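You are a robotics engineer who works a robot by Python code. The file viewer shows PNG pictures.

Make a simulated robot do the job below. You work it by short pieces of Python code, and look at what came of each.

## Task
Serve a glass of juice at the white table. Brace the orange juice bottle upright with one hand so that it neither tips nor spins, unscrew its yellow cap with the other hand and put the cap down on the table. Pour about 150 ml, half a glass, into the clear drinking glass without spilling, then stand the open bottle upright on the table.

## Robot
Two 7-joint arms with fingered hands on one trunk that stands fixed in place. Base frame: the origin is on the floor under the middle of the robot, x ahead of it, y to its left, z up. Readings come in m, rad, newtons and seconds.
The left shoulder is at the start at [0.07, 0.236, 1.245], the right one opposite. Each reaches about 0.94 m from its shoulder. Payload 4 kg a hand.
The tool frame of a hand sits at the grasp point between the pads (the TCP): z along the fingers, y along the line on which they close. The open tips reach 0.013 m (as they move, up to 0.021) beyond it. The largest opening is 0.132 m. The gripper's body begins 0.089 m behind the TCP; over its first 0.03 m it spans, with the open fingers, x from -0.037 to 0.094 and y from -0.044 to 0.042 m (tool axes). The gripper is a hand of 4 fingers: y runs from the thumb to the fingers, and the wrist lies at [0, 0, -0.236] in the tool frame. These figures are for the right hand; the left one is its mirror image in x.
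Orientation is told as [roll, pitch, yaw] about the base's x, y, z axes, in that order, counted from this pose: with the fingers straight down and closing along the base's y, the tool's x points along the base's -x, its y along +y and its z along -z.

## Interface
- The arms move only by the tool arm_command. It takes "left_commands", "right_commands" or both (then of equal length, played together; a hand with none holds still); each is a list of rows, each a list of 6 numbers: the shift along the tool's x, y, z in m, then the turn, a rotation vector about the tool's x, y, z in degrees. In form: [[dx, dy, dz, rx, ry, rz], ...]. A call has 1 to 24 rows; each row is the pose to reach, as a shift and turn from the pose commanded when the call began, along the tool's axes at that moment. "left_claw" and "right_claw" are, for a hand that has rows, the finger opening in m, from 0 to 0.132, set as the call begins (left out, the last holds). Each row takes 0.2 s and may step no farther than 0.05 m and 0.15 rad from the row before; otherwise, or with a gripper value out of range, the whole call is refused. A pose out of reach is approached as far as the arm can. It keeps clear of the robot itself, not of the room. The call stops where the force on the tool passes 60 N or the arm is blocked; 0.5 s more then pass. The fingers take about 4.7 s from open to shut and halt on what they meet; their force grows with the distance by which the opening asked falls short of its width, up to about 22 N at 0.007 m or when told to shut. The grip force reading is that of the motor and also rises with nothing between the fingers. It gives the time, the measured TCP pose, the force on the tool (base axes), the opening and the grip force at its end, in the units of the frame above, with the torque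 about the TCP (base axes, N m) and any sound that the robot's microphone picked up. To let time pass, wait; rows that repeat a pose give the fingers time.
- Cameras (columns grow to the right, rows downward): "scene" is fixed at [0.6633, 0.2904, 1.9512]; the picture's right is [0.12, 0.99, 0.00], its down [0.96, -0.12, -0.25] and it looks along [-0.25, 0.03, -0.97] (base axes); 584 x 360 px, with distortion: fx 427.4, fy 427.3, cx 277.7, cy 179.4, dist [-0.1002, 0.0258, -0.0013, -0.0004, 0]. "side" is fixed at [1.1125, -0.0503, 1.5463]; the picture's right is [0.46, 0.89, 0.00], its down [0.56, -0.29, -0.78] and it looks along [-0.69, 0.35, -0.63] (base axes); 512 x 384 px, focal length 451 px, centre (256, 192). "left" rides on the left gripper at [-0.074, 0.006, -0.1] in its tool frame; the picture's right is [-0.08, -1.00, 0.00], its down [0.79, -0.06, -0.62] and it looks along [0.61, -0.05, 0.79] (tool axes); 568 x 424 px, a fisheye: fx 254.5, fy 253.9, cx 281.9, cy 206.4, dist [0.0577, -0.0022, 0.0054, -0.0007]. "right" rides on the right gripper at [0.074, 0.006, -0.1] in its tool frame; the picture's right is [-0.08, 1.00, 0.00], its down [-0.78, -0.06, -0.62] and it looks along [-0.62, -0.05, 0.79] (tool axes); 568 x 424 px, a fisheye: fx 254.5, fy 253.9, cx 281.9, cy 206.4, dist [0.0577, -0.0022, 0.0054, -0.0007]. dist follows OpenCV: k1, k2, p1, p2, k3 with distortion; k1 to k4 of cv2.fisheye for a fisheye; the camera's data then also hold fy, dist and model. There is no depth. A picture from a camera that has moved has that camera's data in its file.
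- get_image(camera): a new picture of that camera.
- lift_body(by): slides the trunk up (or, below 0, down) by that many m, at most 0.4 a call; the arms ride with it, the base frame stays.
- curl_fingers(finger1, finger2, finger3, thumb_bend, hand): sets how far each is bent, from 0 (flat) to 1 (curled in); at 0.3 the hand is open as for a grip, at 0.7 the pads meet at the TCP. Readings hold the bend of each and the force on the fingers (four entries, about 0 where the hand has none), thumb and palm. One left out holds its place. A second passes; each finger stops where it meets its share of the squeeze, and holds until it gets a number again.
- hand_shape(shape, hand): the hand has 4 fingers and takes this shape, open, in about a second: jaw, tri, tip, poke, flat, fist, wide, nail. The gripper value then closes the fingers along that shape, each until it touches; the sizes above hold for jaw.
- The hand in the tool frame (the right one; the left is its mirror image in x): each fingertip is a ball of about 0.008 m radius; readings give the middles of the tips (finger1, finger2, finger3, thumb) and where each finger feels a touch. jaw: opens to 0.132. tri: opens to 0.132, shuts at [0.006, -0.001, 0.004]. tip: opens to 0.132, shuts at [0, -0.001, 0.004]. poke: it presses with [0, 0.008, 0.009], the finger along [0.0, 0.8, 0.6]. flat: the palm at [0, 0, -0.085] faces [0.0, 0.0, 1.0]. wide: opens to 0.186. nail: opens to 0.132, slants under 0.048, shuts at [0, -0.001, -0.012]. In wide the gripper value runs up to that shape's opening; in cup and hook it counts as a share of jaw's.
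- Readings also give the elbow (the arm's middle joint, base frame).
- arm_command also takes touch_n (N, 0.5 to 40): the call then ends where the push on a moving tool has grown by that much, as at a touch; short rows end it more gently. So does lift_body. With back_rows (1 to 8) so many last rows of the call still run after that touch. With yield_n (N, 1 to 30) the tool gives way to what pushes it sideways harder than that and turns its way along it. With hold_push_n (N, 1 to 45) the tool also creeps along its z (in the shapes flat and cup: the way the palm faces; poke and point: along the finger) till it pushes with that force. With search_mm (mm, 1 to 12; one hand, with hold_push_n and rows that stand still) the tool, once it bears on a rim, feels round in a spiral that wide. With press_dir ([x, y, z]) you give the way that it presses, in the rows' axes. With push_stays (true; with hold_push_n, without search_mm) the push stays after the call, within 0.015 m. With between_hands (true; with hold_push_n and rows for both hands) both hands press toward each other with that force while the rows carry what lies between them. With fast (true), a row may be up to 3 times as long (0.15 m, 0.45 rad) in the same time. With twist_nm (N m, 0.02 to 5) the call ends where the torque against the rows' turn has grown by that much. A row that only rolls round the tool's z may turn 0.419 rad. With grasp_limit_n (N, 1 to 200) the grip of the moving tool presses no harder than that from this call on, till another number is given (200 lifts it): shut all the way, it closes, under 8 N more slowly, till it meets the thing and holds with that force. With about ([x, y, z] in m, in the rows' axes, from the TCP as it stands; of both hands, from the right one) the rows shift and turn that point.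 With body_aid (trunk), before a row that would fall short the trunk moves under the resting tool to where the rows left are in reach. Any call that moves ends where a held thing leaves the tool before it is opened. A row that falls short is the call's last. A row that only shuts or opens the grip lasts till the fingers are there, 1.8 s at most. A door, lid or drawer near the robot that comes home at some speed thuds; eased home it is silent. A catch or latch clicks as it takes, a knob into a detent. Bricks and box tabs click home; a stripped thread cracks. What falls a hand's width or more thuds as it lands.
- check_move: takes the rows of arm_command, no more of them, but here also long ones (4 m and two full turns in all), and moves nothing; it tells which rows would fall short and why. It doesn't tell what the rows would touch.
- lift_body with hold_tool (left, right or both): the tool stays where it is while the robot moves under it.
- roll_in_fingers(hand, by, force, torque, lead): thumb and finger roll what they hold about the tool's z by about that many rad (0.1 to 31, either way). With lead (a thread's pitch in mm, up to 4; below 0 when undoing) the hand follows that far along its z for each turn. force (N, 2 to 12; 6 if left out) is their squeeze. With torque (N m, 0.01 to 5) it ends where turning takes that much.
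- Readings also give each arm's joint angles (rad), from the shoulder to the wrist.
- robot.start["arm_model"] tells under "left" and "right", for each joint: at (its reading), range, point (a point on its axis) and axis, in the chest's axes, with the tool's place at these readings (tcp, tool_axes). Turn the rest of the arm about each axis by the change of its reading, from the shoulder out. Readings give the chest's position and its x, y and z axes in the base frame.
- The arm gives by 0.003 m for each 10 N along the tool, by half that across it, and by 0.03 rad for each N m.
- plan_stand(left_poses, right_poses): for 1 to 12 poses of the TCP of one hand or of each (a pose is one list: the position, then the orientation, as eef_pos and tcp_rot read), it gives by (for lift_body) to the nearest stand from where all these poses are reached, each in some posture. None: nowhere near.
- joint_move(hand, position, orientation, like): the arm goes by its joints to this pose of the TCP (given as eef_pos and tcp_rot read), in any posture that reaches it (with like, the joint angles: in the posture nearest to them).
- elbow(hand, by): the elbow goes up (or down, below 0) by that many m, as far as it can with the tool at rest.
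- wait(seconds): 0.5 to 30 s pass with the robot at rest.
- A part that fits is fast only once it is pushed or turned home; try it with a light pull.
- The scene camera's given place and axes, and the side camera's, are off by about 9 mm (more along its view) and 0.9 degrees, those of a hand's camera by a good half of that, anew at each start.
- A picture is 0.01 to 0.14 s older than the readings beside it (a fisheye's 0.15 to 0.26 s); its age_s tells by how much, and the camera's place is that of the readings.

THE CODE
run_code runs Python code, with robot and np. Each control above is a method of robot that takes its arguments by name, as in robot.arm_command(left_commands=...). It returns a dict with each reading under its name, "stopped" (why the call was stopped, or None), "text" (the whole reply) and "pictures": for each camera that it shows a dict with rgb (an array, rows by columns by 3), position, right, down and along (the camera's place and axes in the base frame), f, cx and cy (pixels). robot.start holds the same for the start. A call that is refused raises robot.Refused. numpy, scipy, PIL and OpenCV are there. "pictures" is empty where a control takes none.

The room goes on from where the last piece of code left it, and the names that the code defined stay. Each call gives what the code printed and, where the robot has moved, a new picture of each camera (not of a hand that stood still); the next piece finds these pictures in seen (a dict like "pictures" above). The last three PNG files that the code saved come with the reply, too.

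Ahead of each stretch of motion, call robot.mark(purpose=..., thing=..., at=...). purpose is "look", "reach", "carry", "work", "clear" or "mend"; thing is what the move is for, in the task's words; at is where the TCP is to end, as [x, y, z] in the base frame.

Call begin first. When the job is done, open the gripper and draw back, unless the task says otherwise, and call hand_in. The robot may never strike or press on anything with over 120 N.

Request:
begin()

```text
The code runs in /workdir/runs/start0.
t: 0.0
left_eef_pos: [0.3376, 0.4418, 1.1531]
left_tcp_rot: [-0.003, 0.003, 0.001]
left_ft_force: [0.0, -0.6, -0.4]
left_ft_torque: [-0.05, 0.03, 0.01]
left_grip_width: 0.132
left_gripper_force: 0.0
left_shape: jaw
left_bend: [0.3, 0.3, 0.3, 0.3]
left_finger forces: [0.0, 0.0, 0.0, 0.0, 0.1, 0.0]
left_fingertips: [[-0.0228, 0.0738, 0.0049], [0.0004, 0.0737, 0.005], [0.0228, 0.0734, 0.0052], [-0.0003, -0.0763, 0.0049]]
left_joint angles: [0.241, 2.543, -0.194, 2.21, -0.997, 0.805, -2.478]
left_elbow: [0.0305, 0.4371, 1.5264]
right_eef_pos: [0.5589, 0.0238, 1.0815]
right_tcp_rot: [-0.001, 0.002, -0.001]
right_ft_force: [0.3, 0.1, -0.8]
right_ft_torque: [0.0, 0.0, -0.02]
right_grip_width: 0.1318
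right_gripper_force: 0.0
right_shape: jaw
right_bend: [0.3, 0.3, 0.3, 0.3]
right_finger forces: [0.0, 0.0, 0.0, 0.1, 0.1, 0.1]
right_fingertips: [[0.0227, 0.0736, 0.0049], [-0.0002, 0.0736, 0.0049], [-0.023, 0.0746, 0.0048], [-0.0001, -0.0741, 0.0039]]
right_joint angles: [2.049, 0.019, -1.85, 1.279, -1.461, 0.532, 1.222]
right_elbow: [0.3823, -0.2133, 1.3972]
trunk travel left (down, up): [-0.725, 0.215]
chest position: [0.0048, 0.0002, 1.2457]
chest axes: [[1.0, 0.0, -0.0028], [0.0, 1.0, -0.0016], [0.0028, 0.0016, 1.0]]
at 0 s; pictures: scene, right, left, side
```

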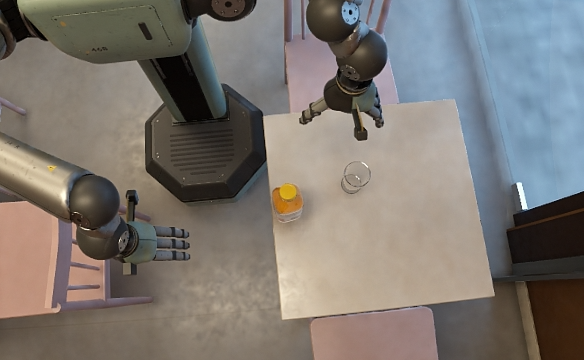

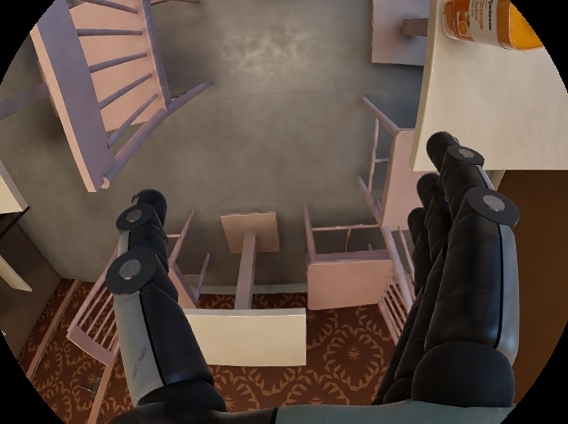

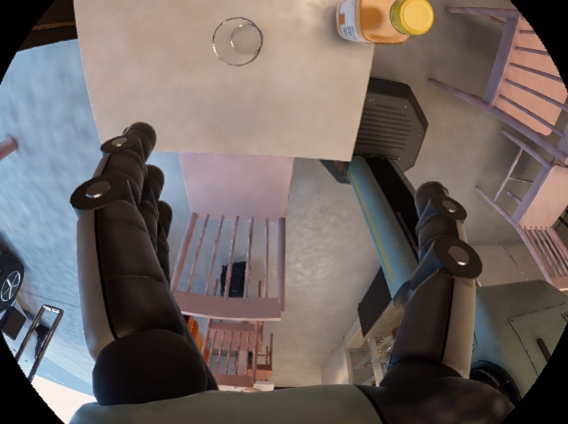

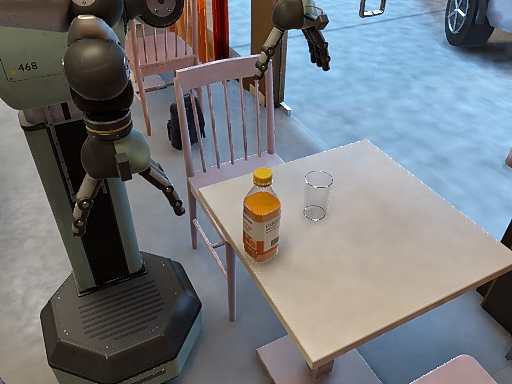

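```python
import cv2, json
from PIL import Image
S=robot.start
print(S.keys())
for k,v in S['pictures'].items():
    print(k,{a:(b if a!='rgb' else b.shape) for a,b in v.items()})
print(json.dumps(S['arm_model'],default=str))
def crop(p,box,s,name):
    im=Image.fromarray(np.array(p['rgb']).astype(np.uint8)).crop(box)
    im=im.resize((im.width*s,im.height*s),Image.BICUBIC); im.save(name)
P0=S['pictures']
crop(P0['side'],(220,150,360,280),7,'a.png')
crop(P0['scene'],(255,145,395,240),7,'b.png')
crop(P0['left'],(190,0,460,100),4,'c.png')
```

```text
dict_keys(['stopped', 'text', 't', 'left_eef_pos', 'left_tcp_rot', 'left_ft_force', 'left_ft_torque', 'left_grip_width', 'left_gripper_force', 'left_shape', 'left_bend', 'left_finger forces', 'left_fingertips', 'left_joint angles', 'left_elbow', 'right_eef_pos', 'right_tcp_rot', 'right_ft_force', 'right_ft_torque', 'right_grip_width', 'right_gripper_force', 'right_shape', 'right_bend', 'right_finger forces', 'right_fingertips', 'right_joint angles', 'right_elbow', 'trunk travel left (down, up)', 'chest position', 'chest axes', 'pictures', 'arm_model'])
scene {'position': array([0.6633, 0.2904, 1.9512]), 'right': array([0.1227, 0.9924, 0.    ]), 'down': array([ 0.9603, -0.1187, -0.2523]), 'along': array([-0.2504,  0.031 , -0.9676]), 'f': 427.4, 'cx': 277.7, 'cy': 179.4, 'fy': 427.3, 'dist': array([-0.1002,  0.0258, -0.0013, -0.0004,  0.    ]), 'model': 'radial', 'age_s': 0.052, 'rgb': (360, 584, 3)}
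right {'position': array([0.4849, 0.0289, 1.1804]), 'right': array([ 0.0774,  0.997 , -0.0016]), 'down': array([ 0.7857, -0.06  ,  0.6157]), 'along': array([ 0.6137, -0.049 , -0.788 ]), 'f': 254.5, 'cx': 281.9, 'cy': 206.4, 'fy': 253.9, 'dist': array([ 0.0577, -0.0022,  0.0054, -0.0007]), 'model': 'fisheye', 'age_s': 0.167, 'rgb': (424, 568, 3)}
left {'position': array([0.4109, 0.448 , 1.2541]), 'right': array([ 7.73e-02, -9.97e-01, -8.00e-04]), 'down': array([-0.7843, -0.0613,  0.6173]), 'along': array([-0.6155, -0.0472, -0.7867]), 'f': 254.5, 'cx': 281.9, 'cy': 206.4, 'fy': 253.9, 'dist': array([ 0.0577, -0.0022,  0.0054, -0.0007]), 'model': 'fisheye', 'age_s': 0.217, 'rgb': (424, 568, 3)}
side {'position': array([ 1.1125, -0.0503,  1.5463]), 'right': array([0.456, 0.89 , 0.   ]), 'down': array([ 0.5589, -0.2863, -0.7782]), 'along': array([-0.6926,  0.3548, -0.628 ]), 'f': 450.9, 'cx': 256.0, 'cy': 192.0, 'age_s': 0.039, 'rgb': (384, 512, 3)}
{"left": {"at": [0.24033, 2.54382, -0.19286, 2.20976, -0.99658, 0.80407, -2.47802], "range": [[-1.15192, 2.96706], [-0.40143, 2.56563], [-2.56563, 2.56563], [0.03491, 2.51327], [-1.46608, 1.46608], [-2.00713, 2.00713], [-3.00197, 3.00197]], "point": [[0.0665, 0.1603, 0.0007], [0.0665, 0.2335, 0.0008], [0.0457, 0.292, 0.0845], [0.0281, 0.4335, 0.284], [0.2947, 0.3924, 0.2021], [0.3297, 0.437, 0.1479], [0.33, 0.4372, 0.0929]], "axis": [[0.0, -1.0, -0.0016], [0.9706, -0.0004, 0.2408], [0.199, -0.5615, -0.8032], [-0.053, 0.8122, -0.581], [-0.4239, -0.5451, -0.7233], [-0.7879, 0.6157, -0.0023], [-0.0046, -0.0022, 1.0]], "slides": [false, false, false, false, false, false, false], "tcp": [0.3308, 0.4376, -0.0884], "tool_axes": [[-1.0, -0.0002, -0.0046], [-0.0002, 1.0, 0.0022], [0.0046, 0.0022, -1.0]]}, "right": {"at": [2.04867, 0.01937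, -1.85022, 1.27915, -1.46014, 0.53163, 1.22208], "range": [[-1.15192, 2.96706], [-0.40143, 2.56563], [-2.56563, 2.56563], [0.03491, 2.51327], [-1.46608, 1.46608], [-2.00713, 2.00713], [-3.00197, 3.00197]], "point": [[0.0665, -0.1643, 0.0002], [0.0665, -0.2375, 0.0001], [0.1589, -0.2396, 0.0483], [0.379, -0.2143, 0.1533], [0.5143, 0.0328, 0.1436], [0.552, 0.0193, 0.0761], [0.5523, 0.0194, 0.0211]], "axis": [[0.0, -1.0, -0.0016], [0.4624, 0.0014, -0.8867], [0.8865, -0.02, 0.4622], [-0.4397, 0.2743, 0.8552], [0.8077, -0.2956, 0.5101], [0.3418, 0.9398, 0.0034], [0.0047, 0.0019, -1.0]], "slides": [false, false, false, false, false, false, false], "tcp": [0.5531, 0.0198, -0.1602], "tool_axes": [[-1.0, 0.0001, -0.0047], [0.0001, 1.0, 0.0019], [0.0047, 0.0019, -1.0]]}}
at 0 s; pictures: a.png, b.png, c.png
```

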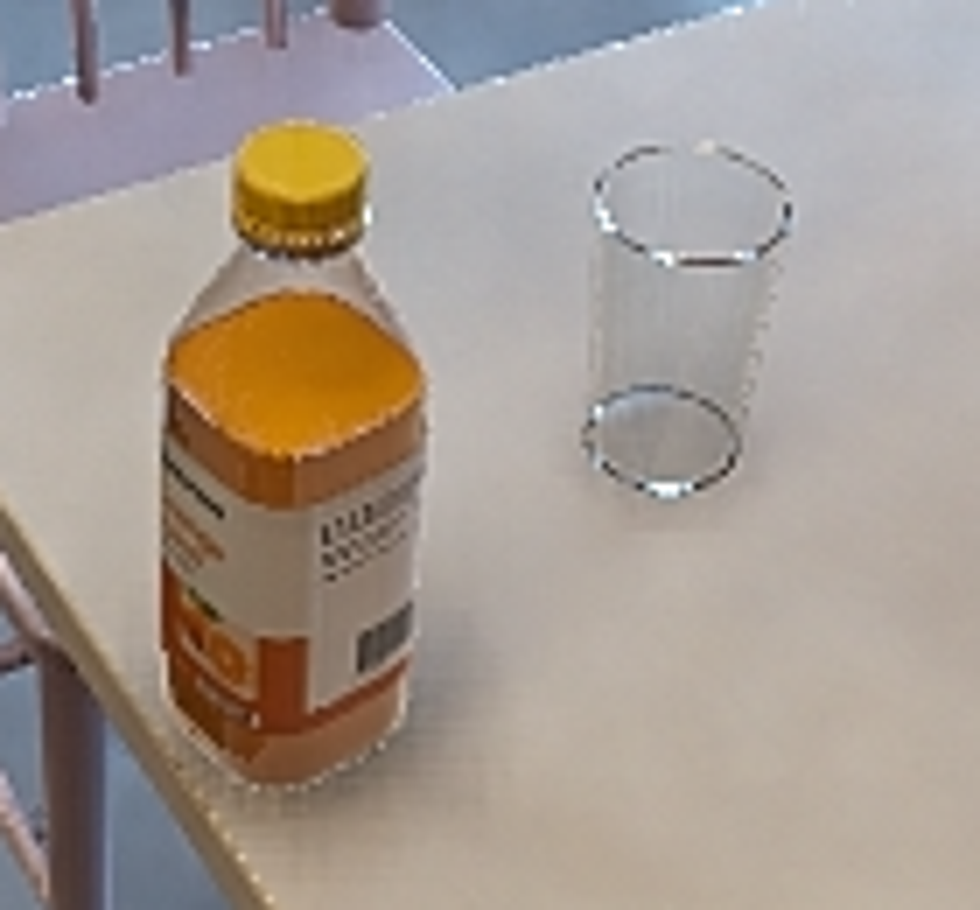

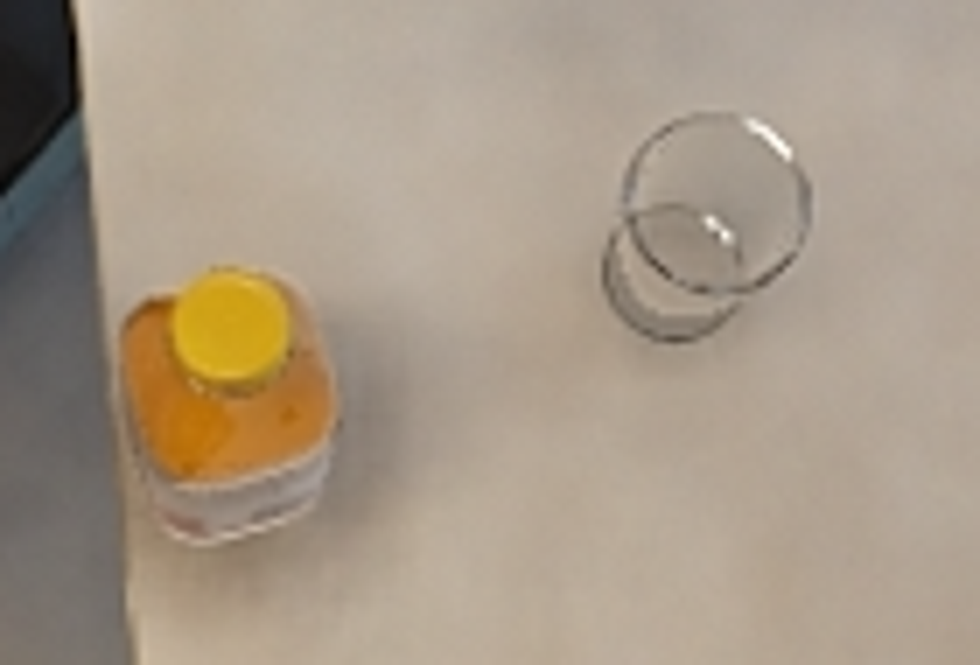

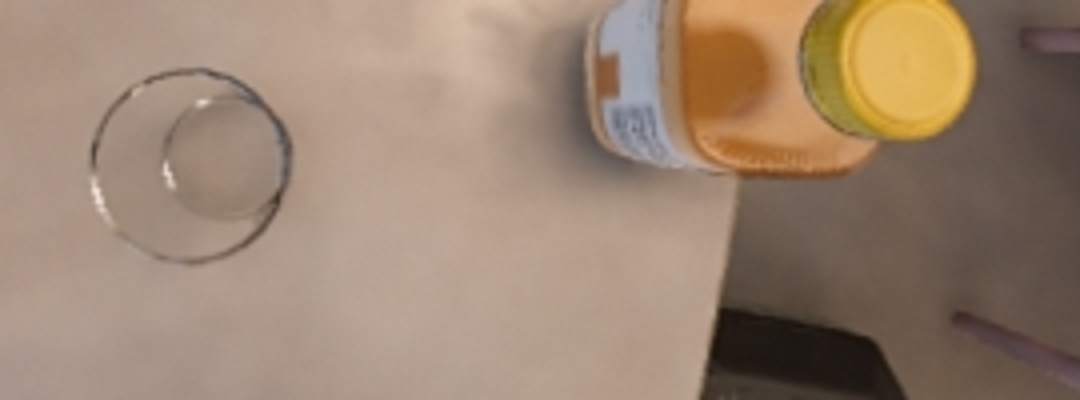

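```python
from scipy.spatial.transform import Rotation as Rot
from scipy.optimize import least_squares
np.set_printoptions(precision=4,suppress=True,linewidth=160)
def K(p): return np.array([[p['f'],0,p['cx']],[0,p.get('fy',p['f']),p['cy']],[0,0,1.]])
def Rc(p): return np.array([p['right'],p['down'],p['along']]).T
def ray(p,uv):
    a=np.array([[uv]],float)
    if p.get('model')=='fisheye': n=cv2.fisheye.undistortPoints(a,K(p),np.array(p['dist']))[0,0]
    elif 'dist' in p: n=cv2.undistortPoints(a,K(p),np.array(p['dist']))[0,0]
    else: n=np.array([(uv[0]-p['cx'])/p['f'],(uv[1]-p['cy'])/p['f']])
    d=Rc(p)@np.array([n[0],n[1],1]); return np.array(p['position']),d/np.linalg.norm(d)
def proj(p,X):
    X=np.atleast_2d(X); c=(X-np.array(p['position']))@np.linalg.inv(Rc(p)).T
    if p.get('model')=='fisheye':
        r=np.hypot(c[:,0],c[:,1]); th=np.arctan2(r,c[:,2]); k=p['dist']
        td=th*(1+k[0]*th**2+k[1]*th**4+k[2]*th**6+k[3]*th**8)
        return np.c_[p['cx']+p['f']*td*c[:,0]/r,p['cy']+p['fy']*td*c[:,1]/r]
    return cv2.projectPoints(c.reshape(-1,1,3),np.zeros(3),np.zeros(3),K(p),np.array(p.get('dist',np.zeros(5)),float))[0][:,0]
def tri(obs):
    A=np.zeros((3,3));b=np.zeros(3);rs=[]
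    for p,uv in obs:
        o,d=ray(p,uv);M=np.eye(3)-np.outer(d,d);A+=M;b+=M@o;rs.append((o,M))
    X=np.linalg.solve(A,b);return X,np.array([np.linalg.norm(M@(X-o)) for o,M in rs])
def onz(p,uv,z):
    o,d=ray(p,uv);return o+d*(z-o[2])/d[2]
sd=lambda u,v:(220+u/7-.5,150+v/7-.5)
sc=lambda u,v:(255+u/7-.5,145+v/7-.5)
lf=lambda u,v:(190+u/4-.5,v/4-.5)
print('cap',tri([(P0['side'],sd(301,162)),(P0['scene'],sc(232,323)),(P0['left'],lf(908,62))]))
print('cap',tri([(P0['side'],sd(301,162)),(P0['scene'],sc(232,323))]))
print('rim',tri([(P0['side'],sd(693,204)),(P0['scene'],sc(718,203)),(P0['left'],lf(191,166))]))
print('gbot',tri([(P0['side'],sd(662,439)),(P0['scene'],sc(674,272)),(P0['left'],lf(226,157))]))
crop(P0['side'],(180,120,512,384),4,'a.png')
crop(P0['scene'],(250,85,510,335),4,'b.png')
crop(P0['right'],(400,0,568,190),5,'c.png')
```

```text
cap (array([0.4455, 0.3232, 0.9879]), array([0.0154, 0.0177, 0.0074]))
cap (array([0.4317, 0.3299, 0.9691]), array([0.0141, 0.0141]))
rim (array([0.3905, 0.515 , 0.865 ]), array([0.0175, 0.0202, 0.0078]))
gbot (array([0.3897, 0.516 , 0.7522]), array([0.0199, 0.0214, 0.0083]))
at 0 s; pictures: a.png, b.png, c.png
```

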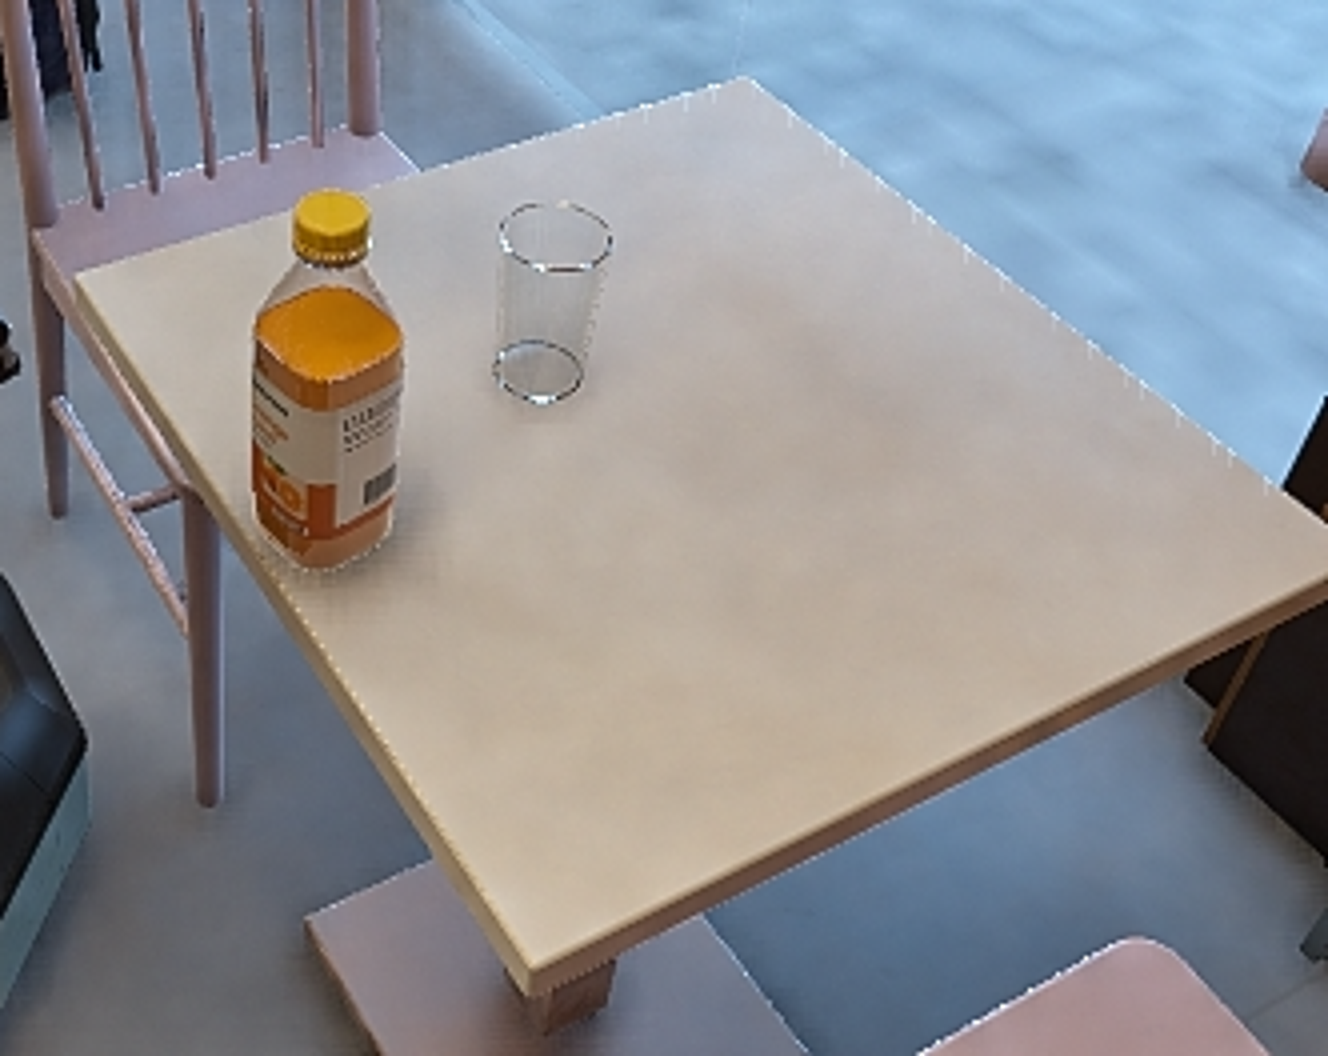

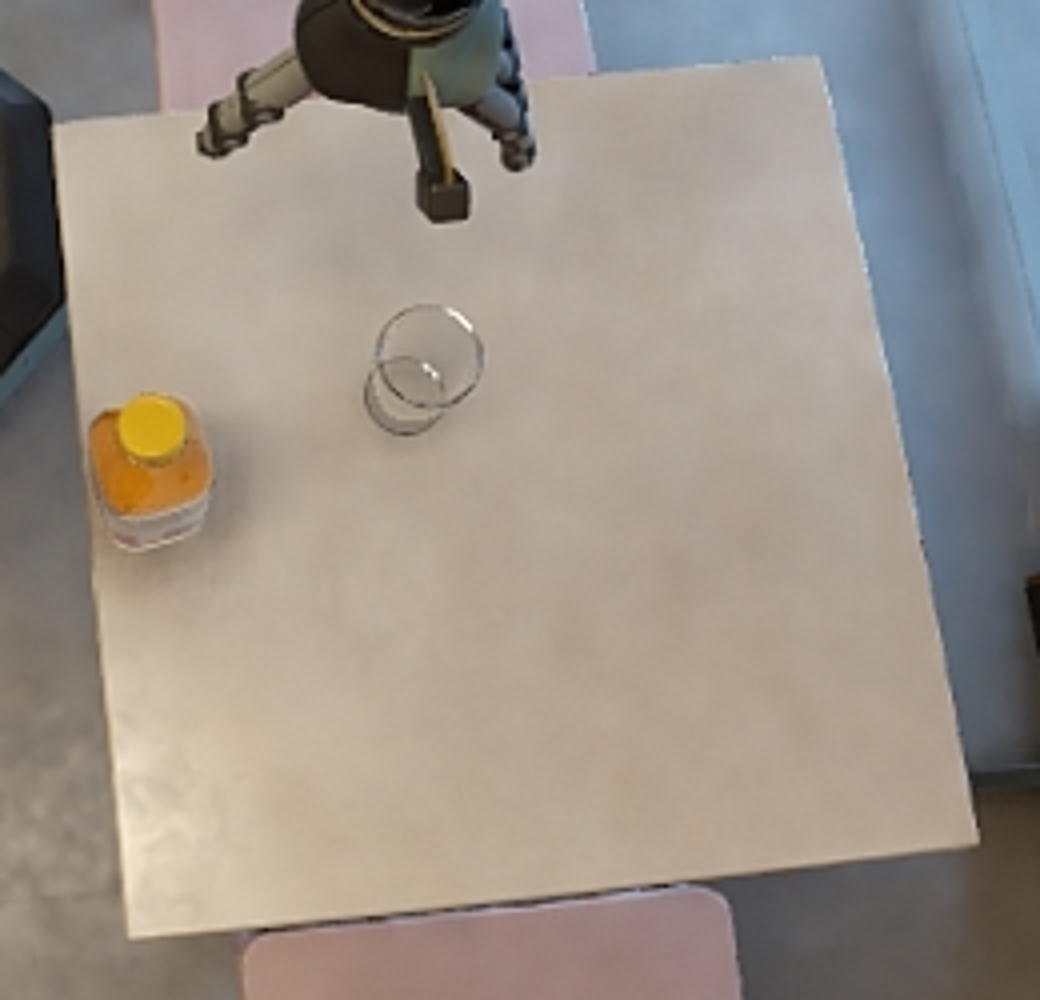

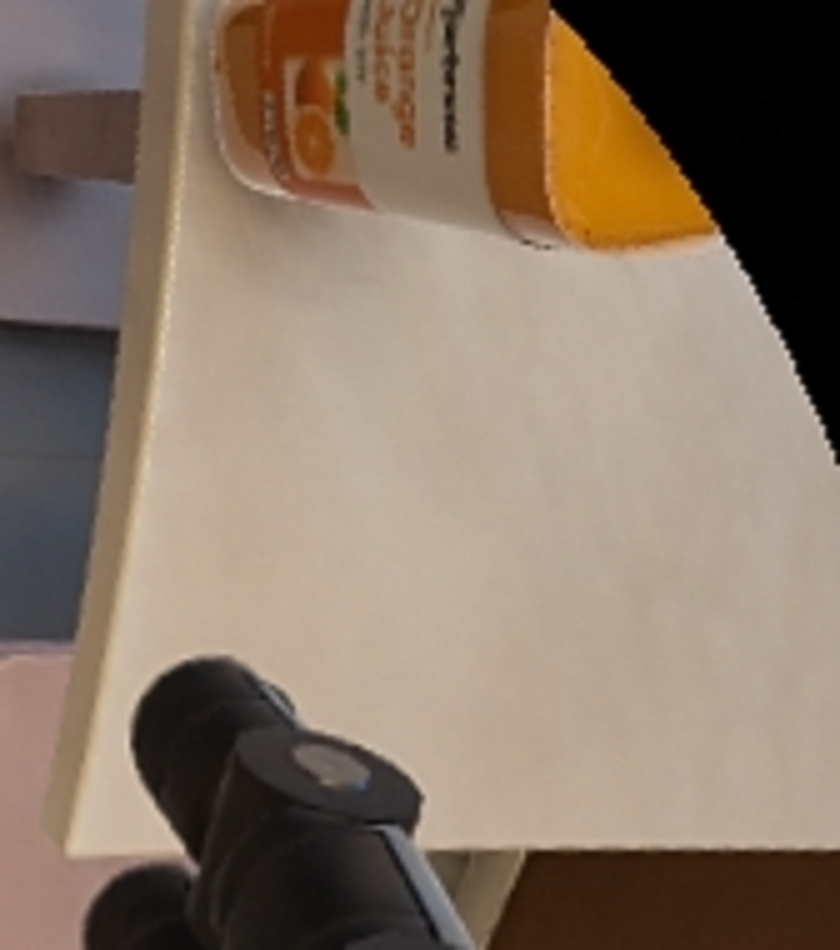

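```python
R0=np.diag([-1.,1,-1])
def Rt(rpy): return Rot.from_euler('xyz',rpy).as_matrix()@R0
def rpy_of(R): return Rot.from_matrix(R@R0.T).as_euler('xyz')
def pose(r,h): return np.array(r[h+'_eef_pos']),Rt(r[h+'_tcp_rot'])
def tips(r,h):
    p,R=pose(r,h); return p+np.array(r[h+'_fingertips'])@R.T
def view(p,box,s,name=None,pts=None,lines=None):
    im=Image.fromarray(np.array(p['rgb']).astype(np.uint8)).crop(box)
    im=np.array(im.resize((im.width*s,im.height*s),Image.BICUBIC))
    f=lambda X:((proj(p,X)+.5-np.array(box[:2]))*s)
    if pts is not None:
        for u in f(pts): cv2.circle(im,(int(u[0]),int(u[1])),3,(0,255,0),-1)
    if lines is not None:
        for L in lines: cv2.polylines(im,[f(L).round().astype(np.int32)],False,(0,255,0),1,cv2.LINE_AA)
    if name: Image.fromarray(im).save(name)
    return im
T=np.r_[tips(S,'left'),tips(S,'right')]
a=view(P0['side'],(60,150,200,250),7,None,T); b=view(P0['side'],(230,0,370,100),7,None,T)
Image.fromarray(np.r_[a,b]).save('a.png')
a=view(P0['scene'],(70,180,210,280),7,None,T); b=view(P0['scene'],(270,60,410,160),7,None,T)
Image.fromarray(np.r_[a,b]).save('b.png')
a=view(P0['left'],(50,100,550,300),3,None,T[:4]); b=view(P0['right'],(50,100,550,300),3,None,T[4:])
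Image.fromarray(np.r_[a,b]).save('c.png')
```

```text
at 0 s; pictures: a.png, b.png, c.png
```

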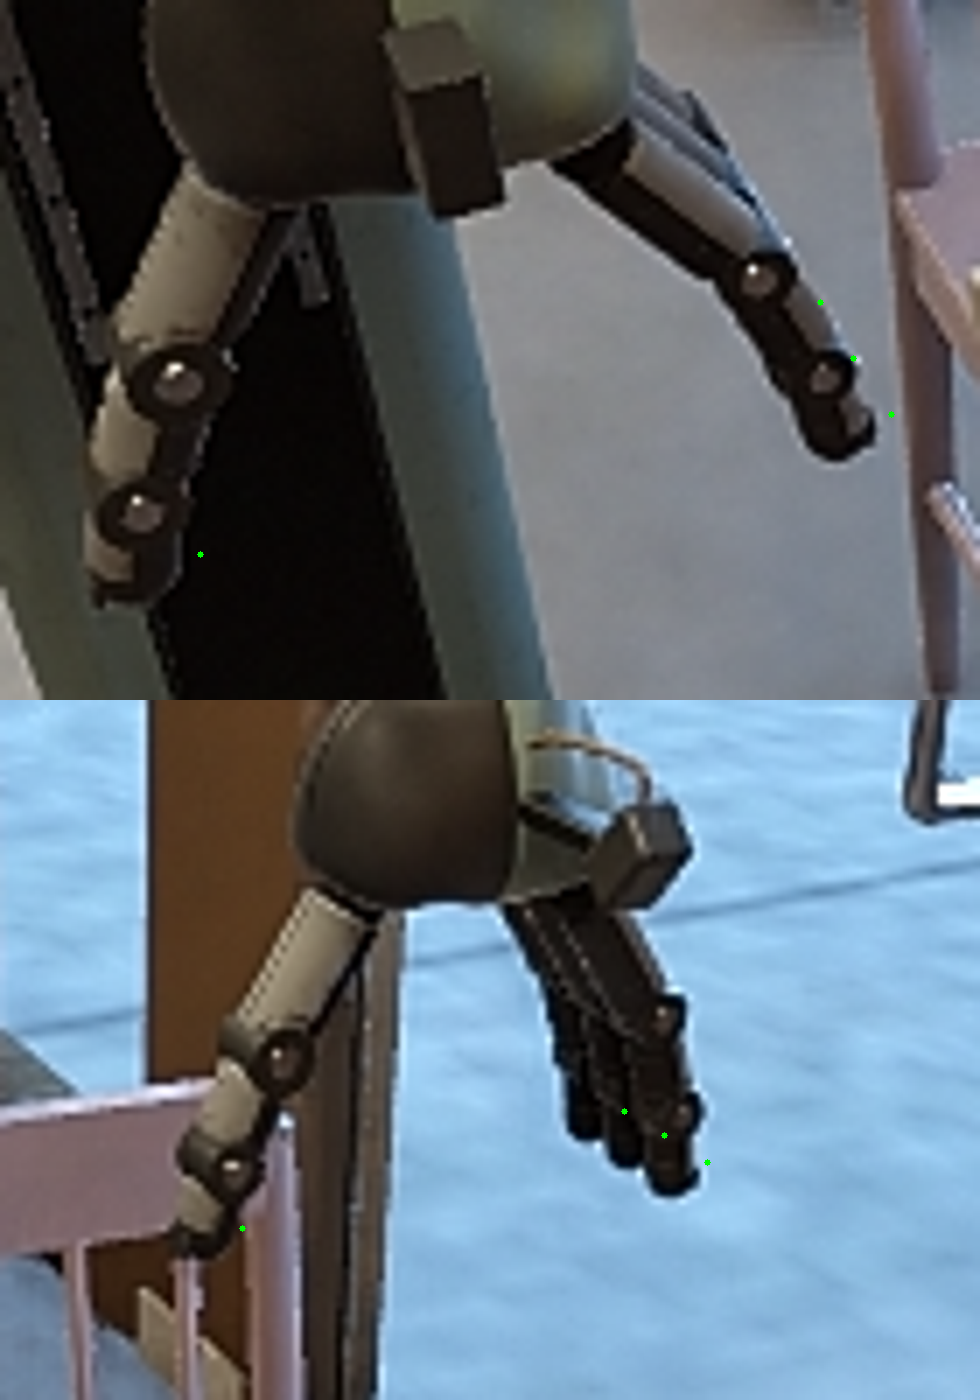

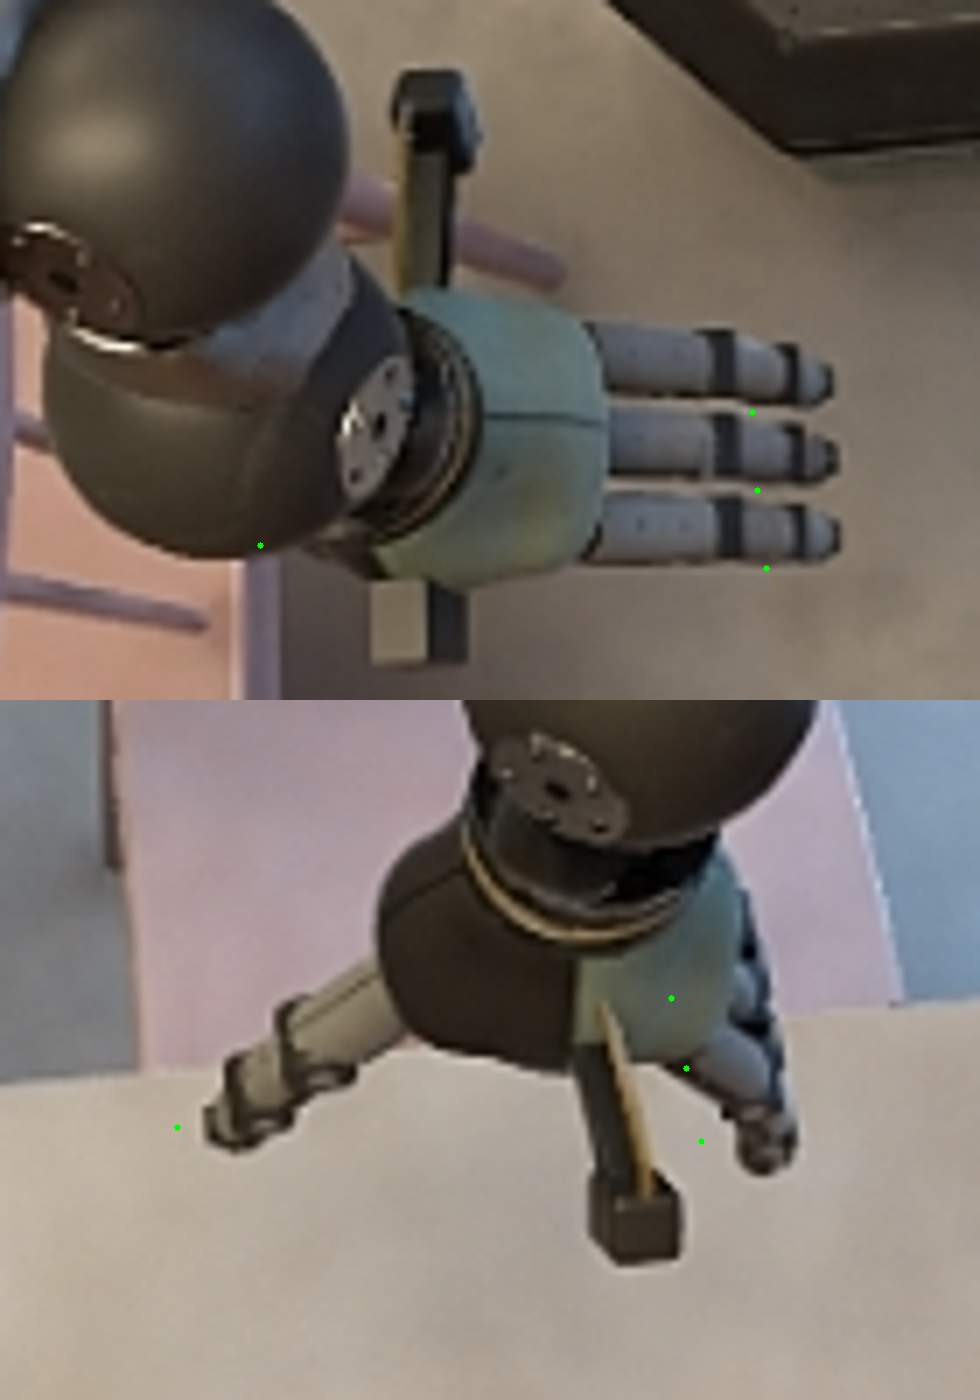

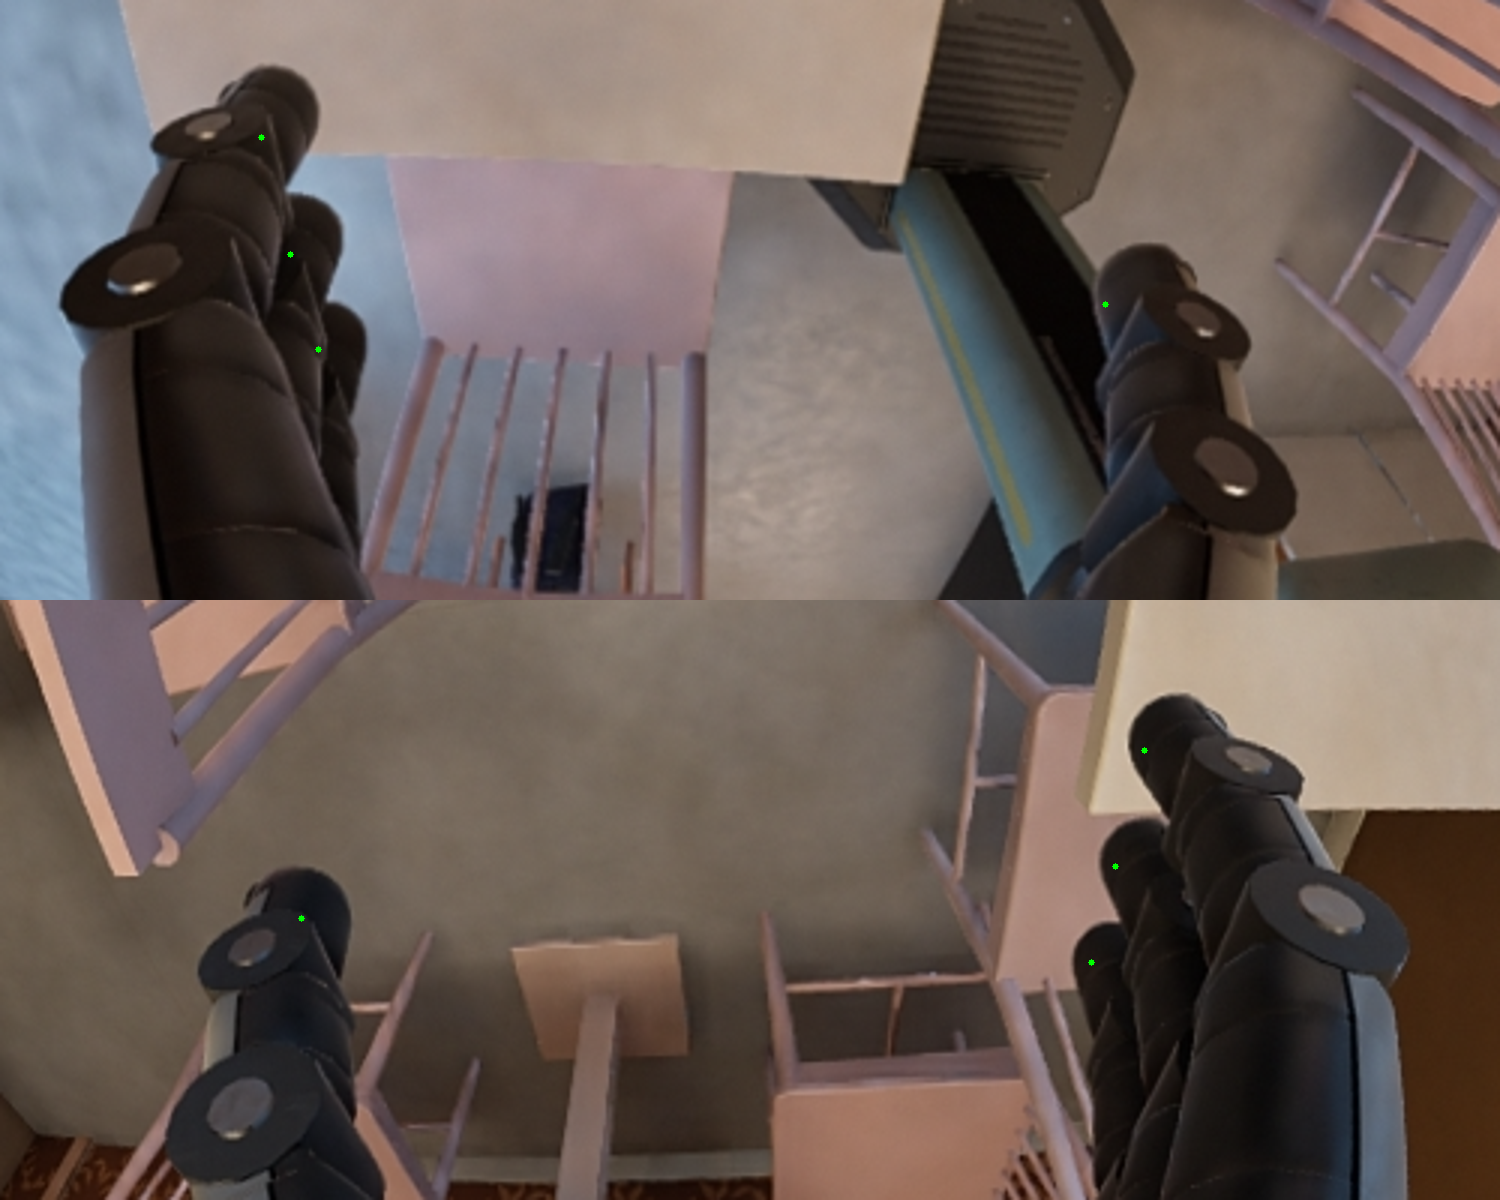

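```python
def cp(box,s): return lambda u,v:(box[0]+u/s-.5,box[1]+v/s-.5)
for k in P0: P0[k]['name']=k
TL=tips(S,'left');TR=tips(S,'right')
known=[]
f=cp((60,150),7); known+=[(P0['side'],f(130,575),TR[3],.8),(P0['side'],f(838,432),TR[2],.8)]
f=cp((230,0),7); known+=[(P0['side'],f(202,532),TL[3],.8),(P0['side'],f(672,470),TL[0],.8),(P0['side'],f(627,443),TL[1],.8),(P0['side'],f(588,418),TL[2],.8)]
f=cp((70,180),7); known+=[(P0['scene'],f(808,383),TR[0],.8),(P0['scene'],f(813,458),TR[1],.8),(P0['scene'],f(817,536),TR[2],.8)]
f=cp((270,60),7); known+=[(P0['scene'],f(237,422),TL[3],.8),(P0['scene'],f(763,448),TL[0],.8)]
f=cp((50,100),3)
known+=[(P0['left'],f(*u),TL[i],2.) for i,u in enumerate([(273,112),(303,234),(333,337),(1142,290)])]
known+=[(P0['right'],f(*u),TR[i],2.) for i,u in enumerate([(1175,140),(1140,258),(1108,357),(305,313)])]
s4=cp((180,120),4);c4=cp((250,85),4)
unk={'cap':[(P0['side'],sd(301,162)),(P0['scene'],sc(232,323)),(P0['left'],lf(908,62))],
'rim':[(P0['side'],sd(693,204)),(P0['scene'],sc(718,203)),(P0['left'],lf(191,166))],
'gbot':[(P0['side'],sd(662,439)),(P0['scene'],sc(674,272)),(P0['left'],lf(226,157))],
'A':[(P0['side'],s4(77,274)),(P0['scene'],c4(53,125)),(P0['left'],f(904,183))],
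'B':[(P0['side'],s4(746,77)),(P0['scene'],c4(819,56))],
'C':[(P0['side'],s4(531,970)),(P0['scene'],c4(129,938)),(P0['right'],cp((400,0),5)(68,855))],
'D':[(P0['scene'],c4(979,843))]}
names=['scene','side','left','right']
CORR={n:np.zeros(6) for n in names}
def corr(p,c=None):
    c=CORR[p['name']] if c is None else c
    R=Rc(p); q=dict(p); q['position']=np.array(p['position'])+R@c[:3]
    R2=R@Rot.from_rotvec(c[3:]).as_matrix(); q['right'],q['down'],q['along']=R2.T; return q
X0={'D':np.array([.8,1,.75])}
def BA(extra=None):
    keys=list(unk)
    x0=np.r_[np.concatenate([CORR[n] for n in names]),np.concatenate([X0[k] if k in X0 else tri(unk[k])[0] for k in keys])]
    def res(x):
        C={n:x[6*i:6*i+6] for i,n in enumerate(names)}; X={k:x[24+3*i:27+3*i] for i,k in enumerate(keys)}
        r=[]
        for n in names:
            m=1 if n in('scene','side') else .55
            r+=list(C[n]/(m*np.array([.006,.006,.01,.011,.011,.011])))
        for p,uv,Xk,sg in known: r+=list((proj(corr(p,C[p['name']]),Xk)[0]-uv)/sg)
        for k in keys:
            for p,uv in unk[k]: r+=list((proj(corr(p,C[p['name']]),X[k])[0]-uv)/.5)
        r+=[(X[k][2]-X['A'][2])/.001 for k in 'BCD']
        r+=list((X['rim']-X['gbot'])[:2]/.0005)
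        r+=list((X['A']+X['D']-X['B']-X['C'])[:2]/.002)
        r+=[(X['B']-X['A'])@(X['C']-X['A'])/.002]
        if extra: r+=extra(X)
        return np.array(r)
    s=least_squares(res,x0,x_scale=.01)
    cov=np.sqrt(np.diag(np.linalg.inv(s.jac.T@s.jac)))
    for i,n in enumerate(names): CORR[n]=s.x[6*i:6*i+6]; print(n,CORR[n])
    for i,k in enumerate(keys): X0[k]=s.x[24+3*i:27+3*i]; print(k,X0[k],cov[24+3*i:27+3*i])
    print('rms',np.sqrt(np.mean(s.fun**2)),np.abs(s.fun).max())
    return s
s=BA(); print(s.fun.round(1))
```

```text
scene [ 0.0029 -0.0019 -0.0052 -0.006  -0.0219 -0.0195]
side [ 0.0003 -0.0069  0.007  -0.0036  0.0148 -0.0079]
left [-0.0047  0.0024  0.0047 -0.0042 -0.0021  0.0053]
right [-0.0026  0.001   0.0037 -0.0006 -0.0007 -0.0004]
cap [0.445  0.3224 0.9862] [0.001  0.0009 0.0014]
rim [0.3905 0.5133 0.8678] [0.0013 0.0013 0.0024]
gbot [0.3905 0.5135 0.7569] [0.0014 0.0014 0.0028]
A [0.1535 0.2789 0.7517] [0.0023 0.0015 0.0027]
B [0.1552 0.8732 0.7516] [0.0029 0.003  0.0029]
C [0.747  0.2761 0.7515] [0.0014 0.0015 0.0026]
D [0.7496 0.8712 0.7518] [0.0021 0.0033 0.0029]
rms 0.5502347548195606 1.988059370730521
[ 0.5 -0.3 -0.5 -0.5 -2.  -1.8  0.  -1.1  0.7 -0.3  1.3 -0.7 -1.4  0.7  0.9 -0.7 -0.4  0.9 -0.8  0.3  0.7 -0.1 -0.1 -0.1  0.1 -0.8 -0.2 -0.2 -0.1  0.4 -0.4
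  0.5 -0.   0.3 -0.3  0.2 -0.2  0.2 -0.4  0.5  0.2  0.3  0.6 -0.3  0.1 -0.8 -0.1  0.2 -0.2  0.5 -0.4 -0.  -0.1 -0.6 -0.7  0.  -0.2  0.2  0.8  0.1 -0.1 -0.1
 -0.1  0.   0.1 -0.   0.  -0.   0.2  0.4  0.1 -0.4 -0.5  0.   0.6 -0.2  0.3 -0.2  1.4  0.1 -1.4  0.3  0.3  0.2 -0.7  0.1  0.9 -0.5 -0.5  0.3  0.4 -0.3 -0.2
  0.4  0.  -0.  -0.3 -0.2 -0.2 -0.2  0.1  0.  -0.5  0.4  0.4 -0.3]
at 0 s; pictures: none, as the robot has not moved
```

```python
Q={k:corr(P0[k]) for k in P0}
zt=.752
for nm,z,pts in [('cap',.986,[(173,323),(291,323),(232,267),(232,381)]),('rim',.868,[(626,203),(810,203),(718,113),(718,293)]),('gb',.757,[(604,272),(744,272),(674,205),(674,340)])]:
    X=np.array([onz(Q['scene'],sc(*u),z) for u in pts]);print(nm,np.linalg.norm(X[0]-X[1]),np.linalg.norm(X[2]-X[3]))
for nm,z,pts in [('cap',.984,[(236,165),(367,165)]),('rim',.868,[(596,200),(791,208)]),('gb',.757,[(585,435),(739,443)])]:
    X=np.array([onz(Q['side'],sd(*u),z) for u in pts]);print(nm,np.linalg.norm(X[0]-X[1]))
for nm,z,pts in [('rim',.868,[(93,166),(291,166),(191,70),(191,263)]),('gb',.757,[(164,157),(288,157),(226,95),(226,219)])]:
    X=np.array([onz(Q['left'],lf(*u),z) for u in pts]);print(nm,np.linalg.norm(X[0]-X[1]),np.linalg.norm(X[2]-X[3]))
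def circ(c,r,z=None,n=60):
    t=np.linspace(0,2*np.pi,n);z=c[2] if z is None else z
    return np.c_[c[0]+r*np.cos(t),c[1]+r*np.sin(t),np.full(n,z)]
def rsq(c,a,b,r,yaw,z):
    P=[]
    for i,(sx,sy) in enumerate([(1,1),(-1,1),(-1,-1),(1,-1)]):
        t=np.linspace(0,np.pi/2,8)+i*np.pi/2
        P+=list(np.c_[sx*(a-r)+r*np.cos(t),sy*(b-r)+r*np.sin(t)])
    P=np.array(P+[P[0]]);c_,s_=np.cos(yaw),np.sin(yaw)
    P=P@np.array([[c_,s_],[-s_,c_]])+np.array(c[:2]);return np.c_[P,np.full(len(P),z)]
cap=X0['cap'];G=X0['rim']
def model(yaw=np.radians(10),a=.037,r=.018):
    return [circ(cap,.0195),circ(cap,.0195,.966),rsq(cap,a,a,r,yaw,.755),rsq(cap,a,a,r,yaw,.905),circ(G,.034),circ(G,.0285,.757)]
L=model()
view(Q['side'],(220,150,360,280),8,'a.png',None,L);view(Q['scene'],(255,145,395,240),8,'b.png',None,L)
a=view(Q['left'],(190,0,460,100),5,None,None,L);b=view(Q['right'],(298,0,568,100),5,None,None,L);Image.fromarray(np.r_[a,b]).save('c.png')
```

```text
cap 0.03924155949351888 0.038878401545122454
rim 0.06967719536660136 0.07036760407115694
gb 0.058013525771931765 0.05745025959577121
cap 0.039130588995558026
rim 0.06913095680638254
gb 0.057952203863673925
rim 0.06969432815621594 0.06881145324567162
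gb 0.05565773517060103 0.05664900462470913
at 0 s; pictures: a.png, b.png, c.png
```

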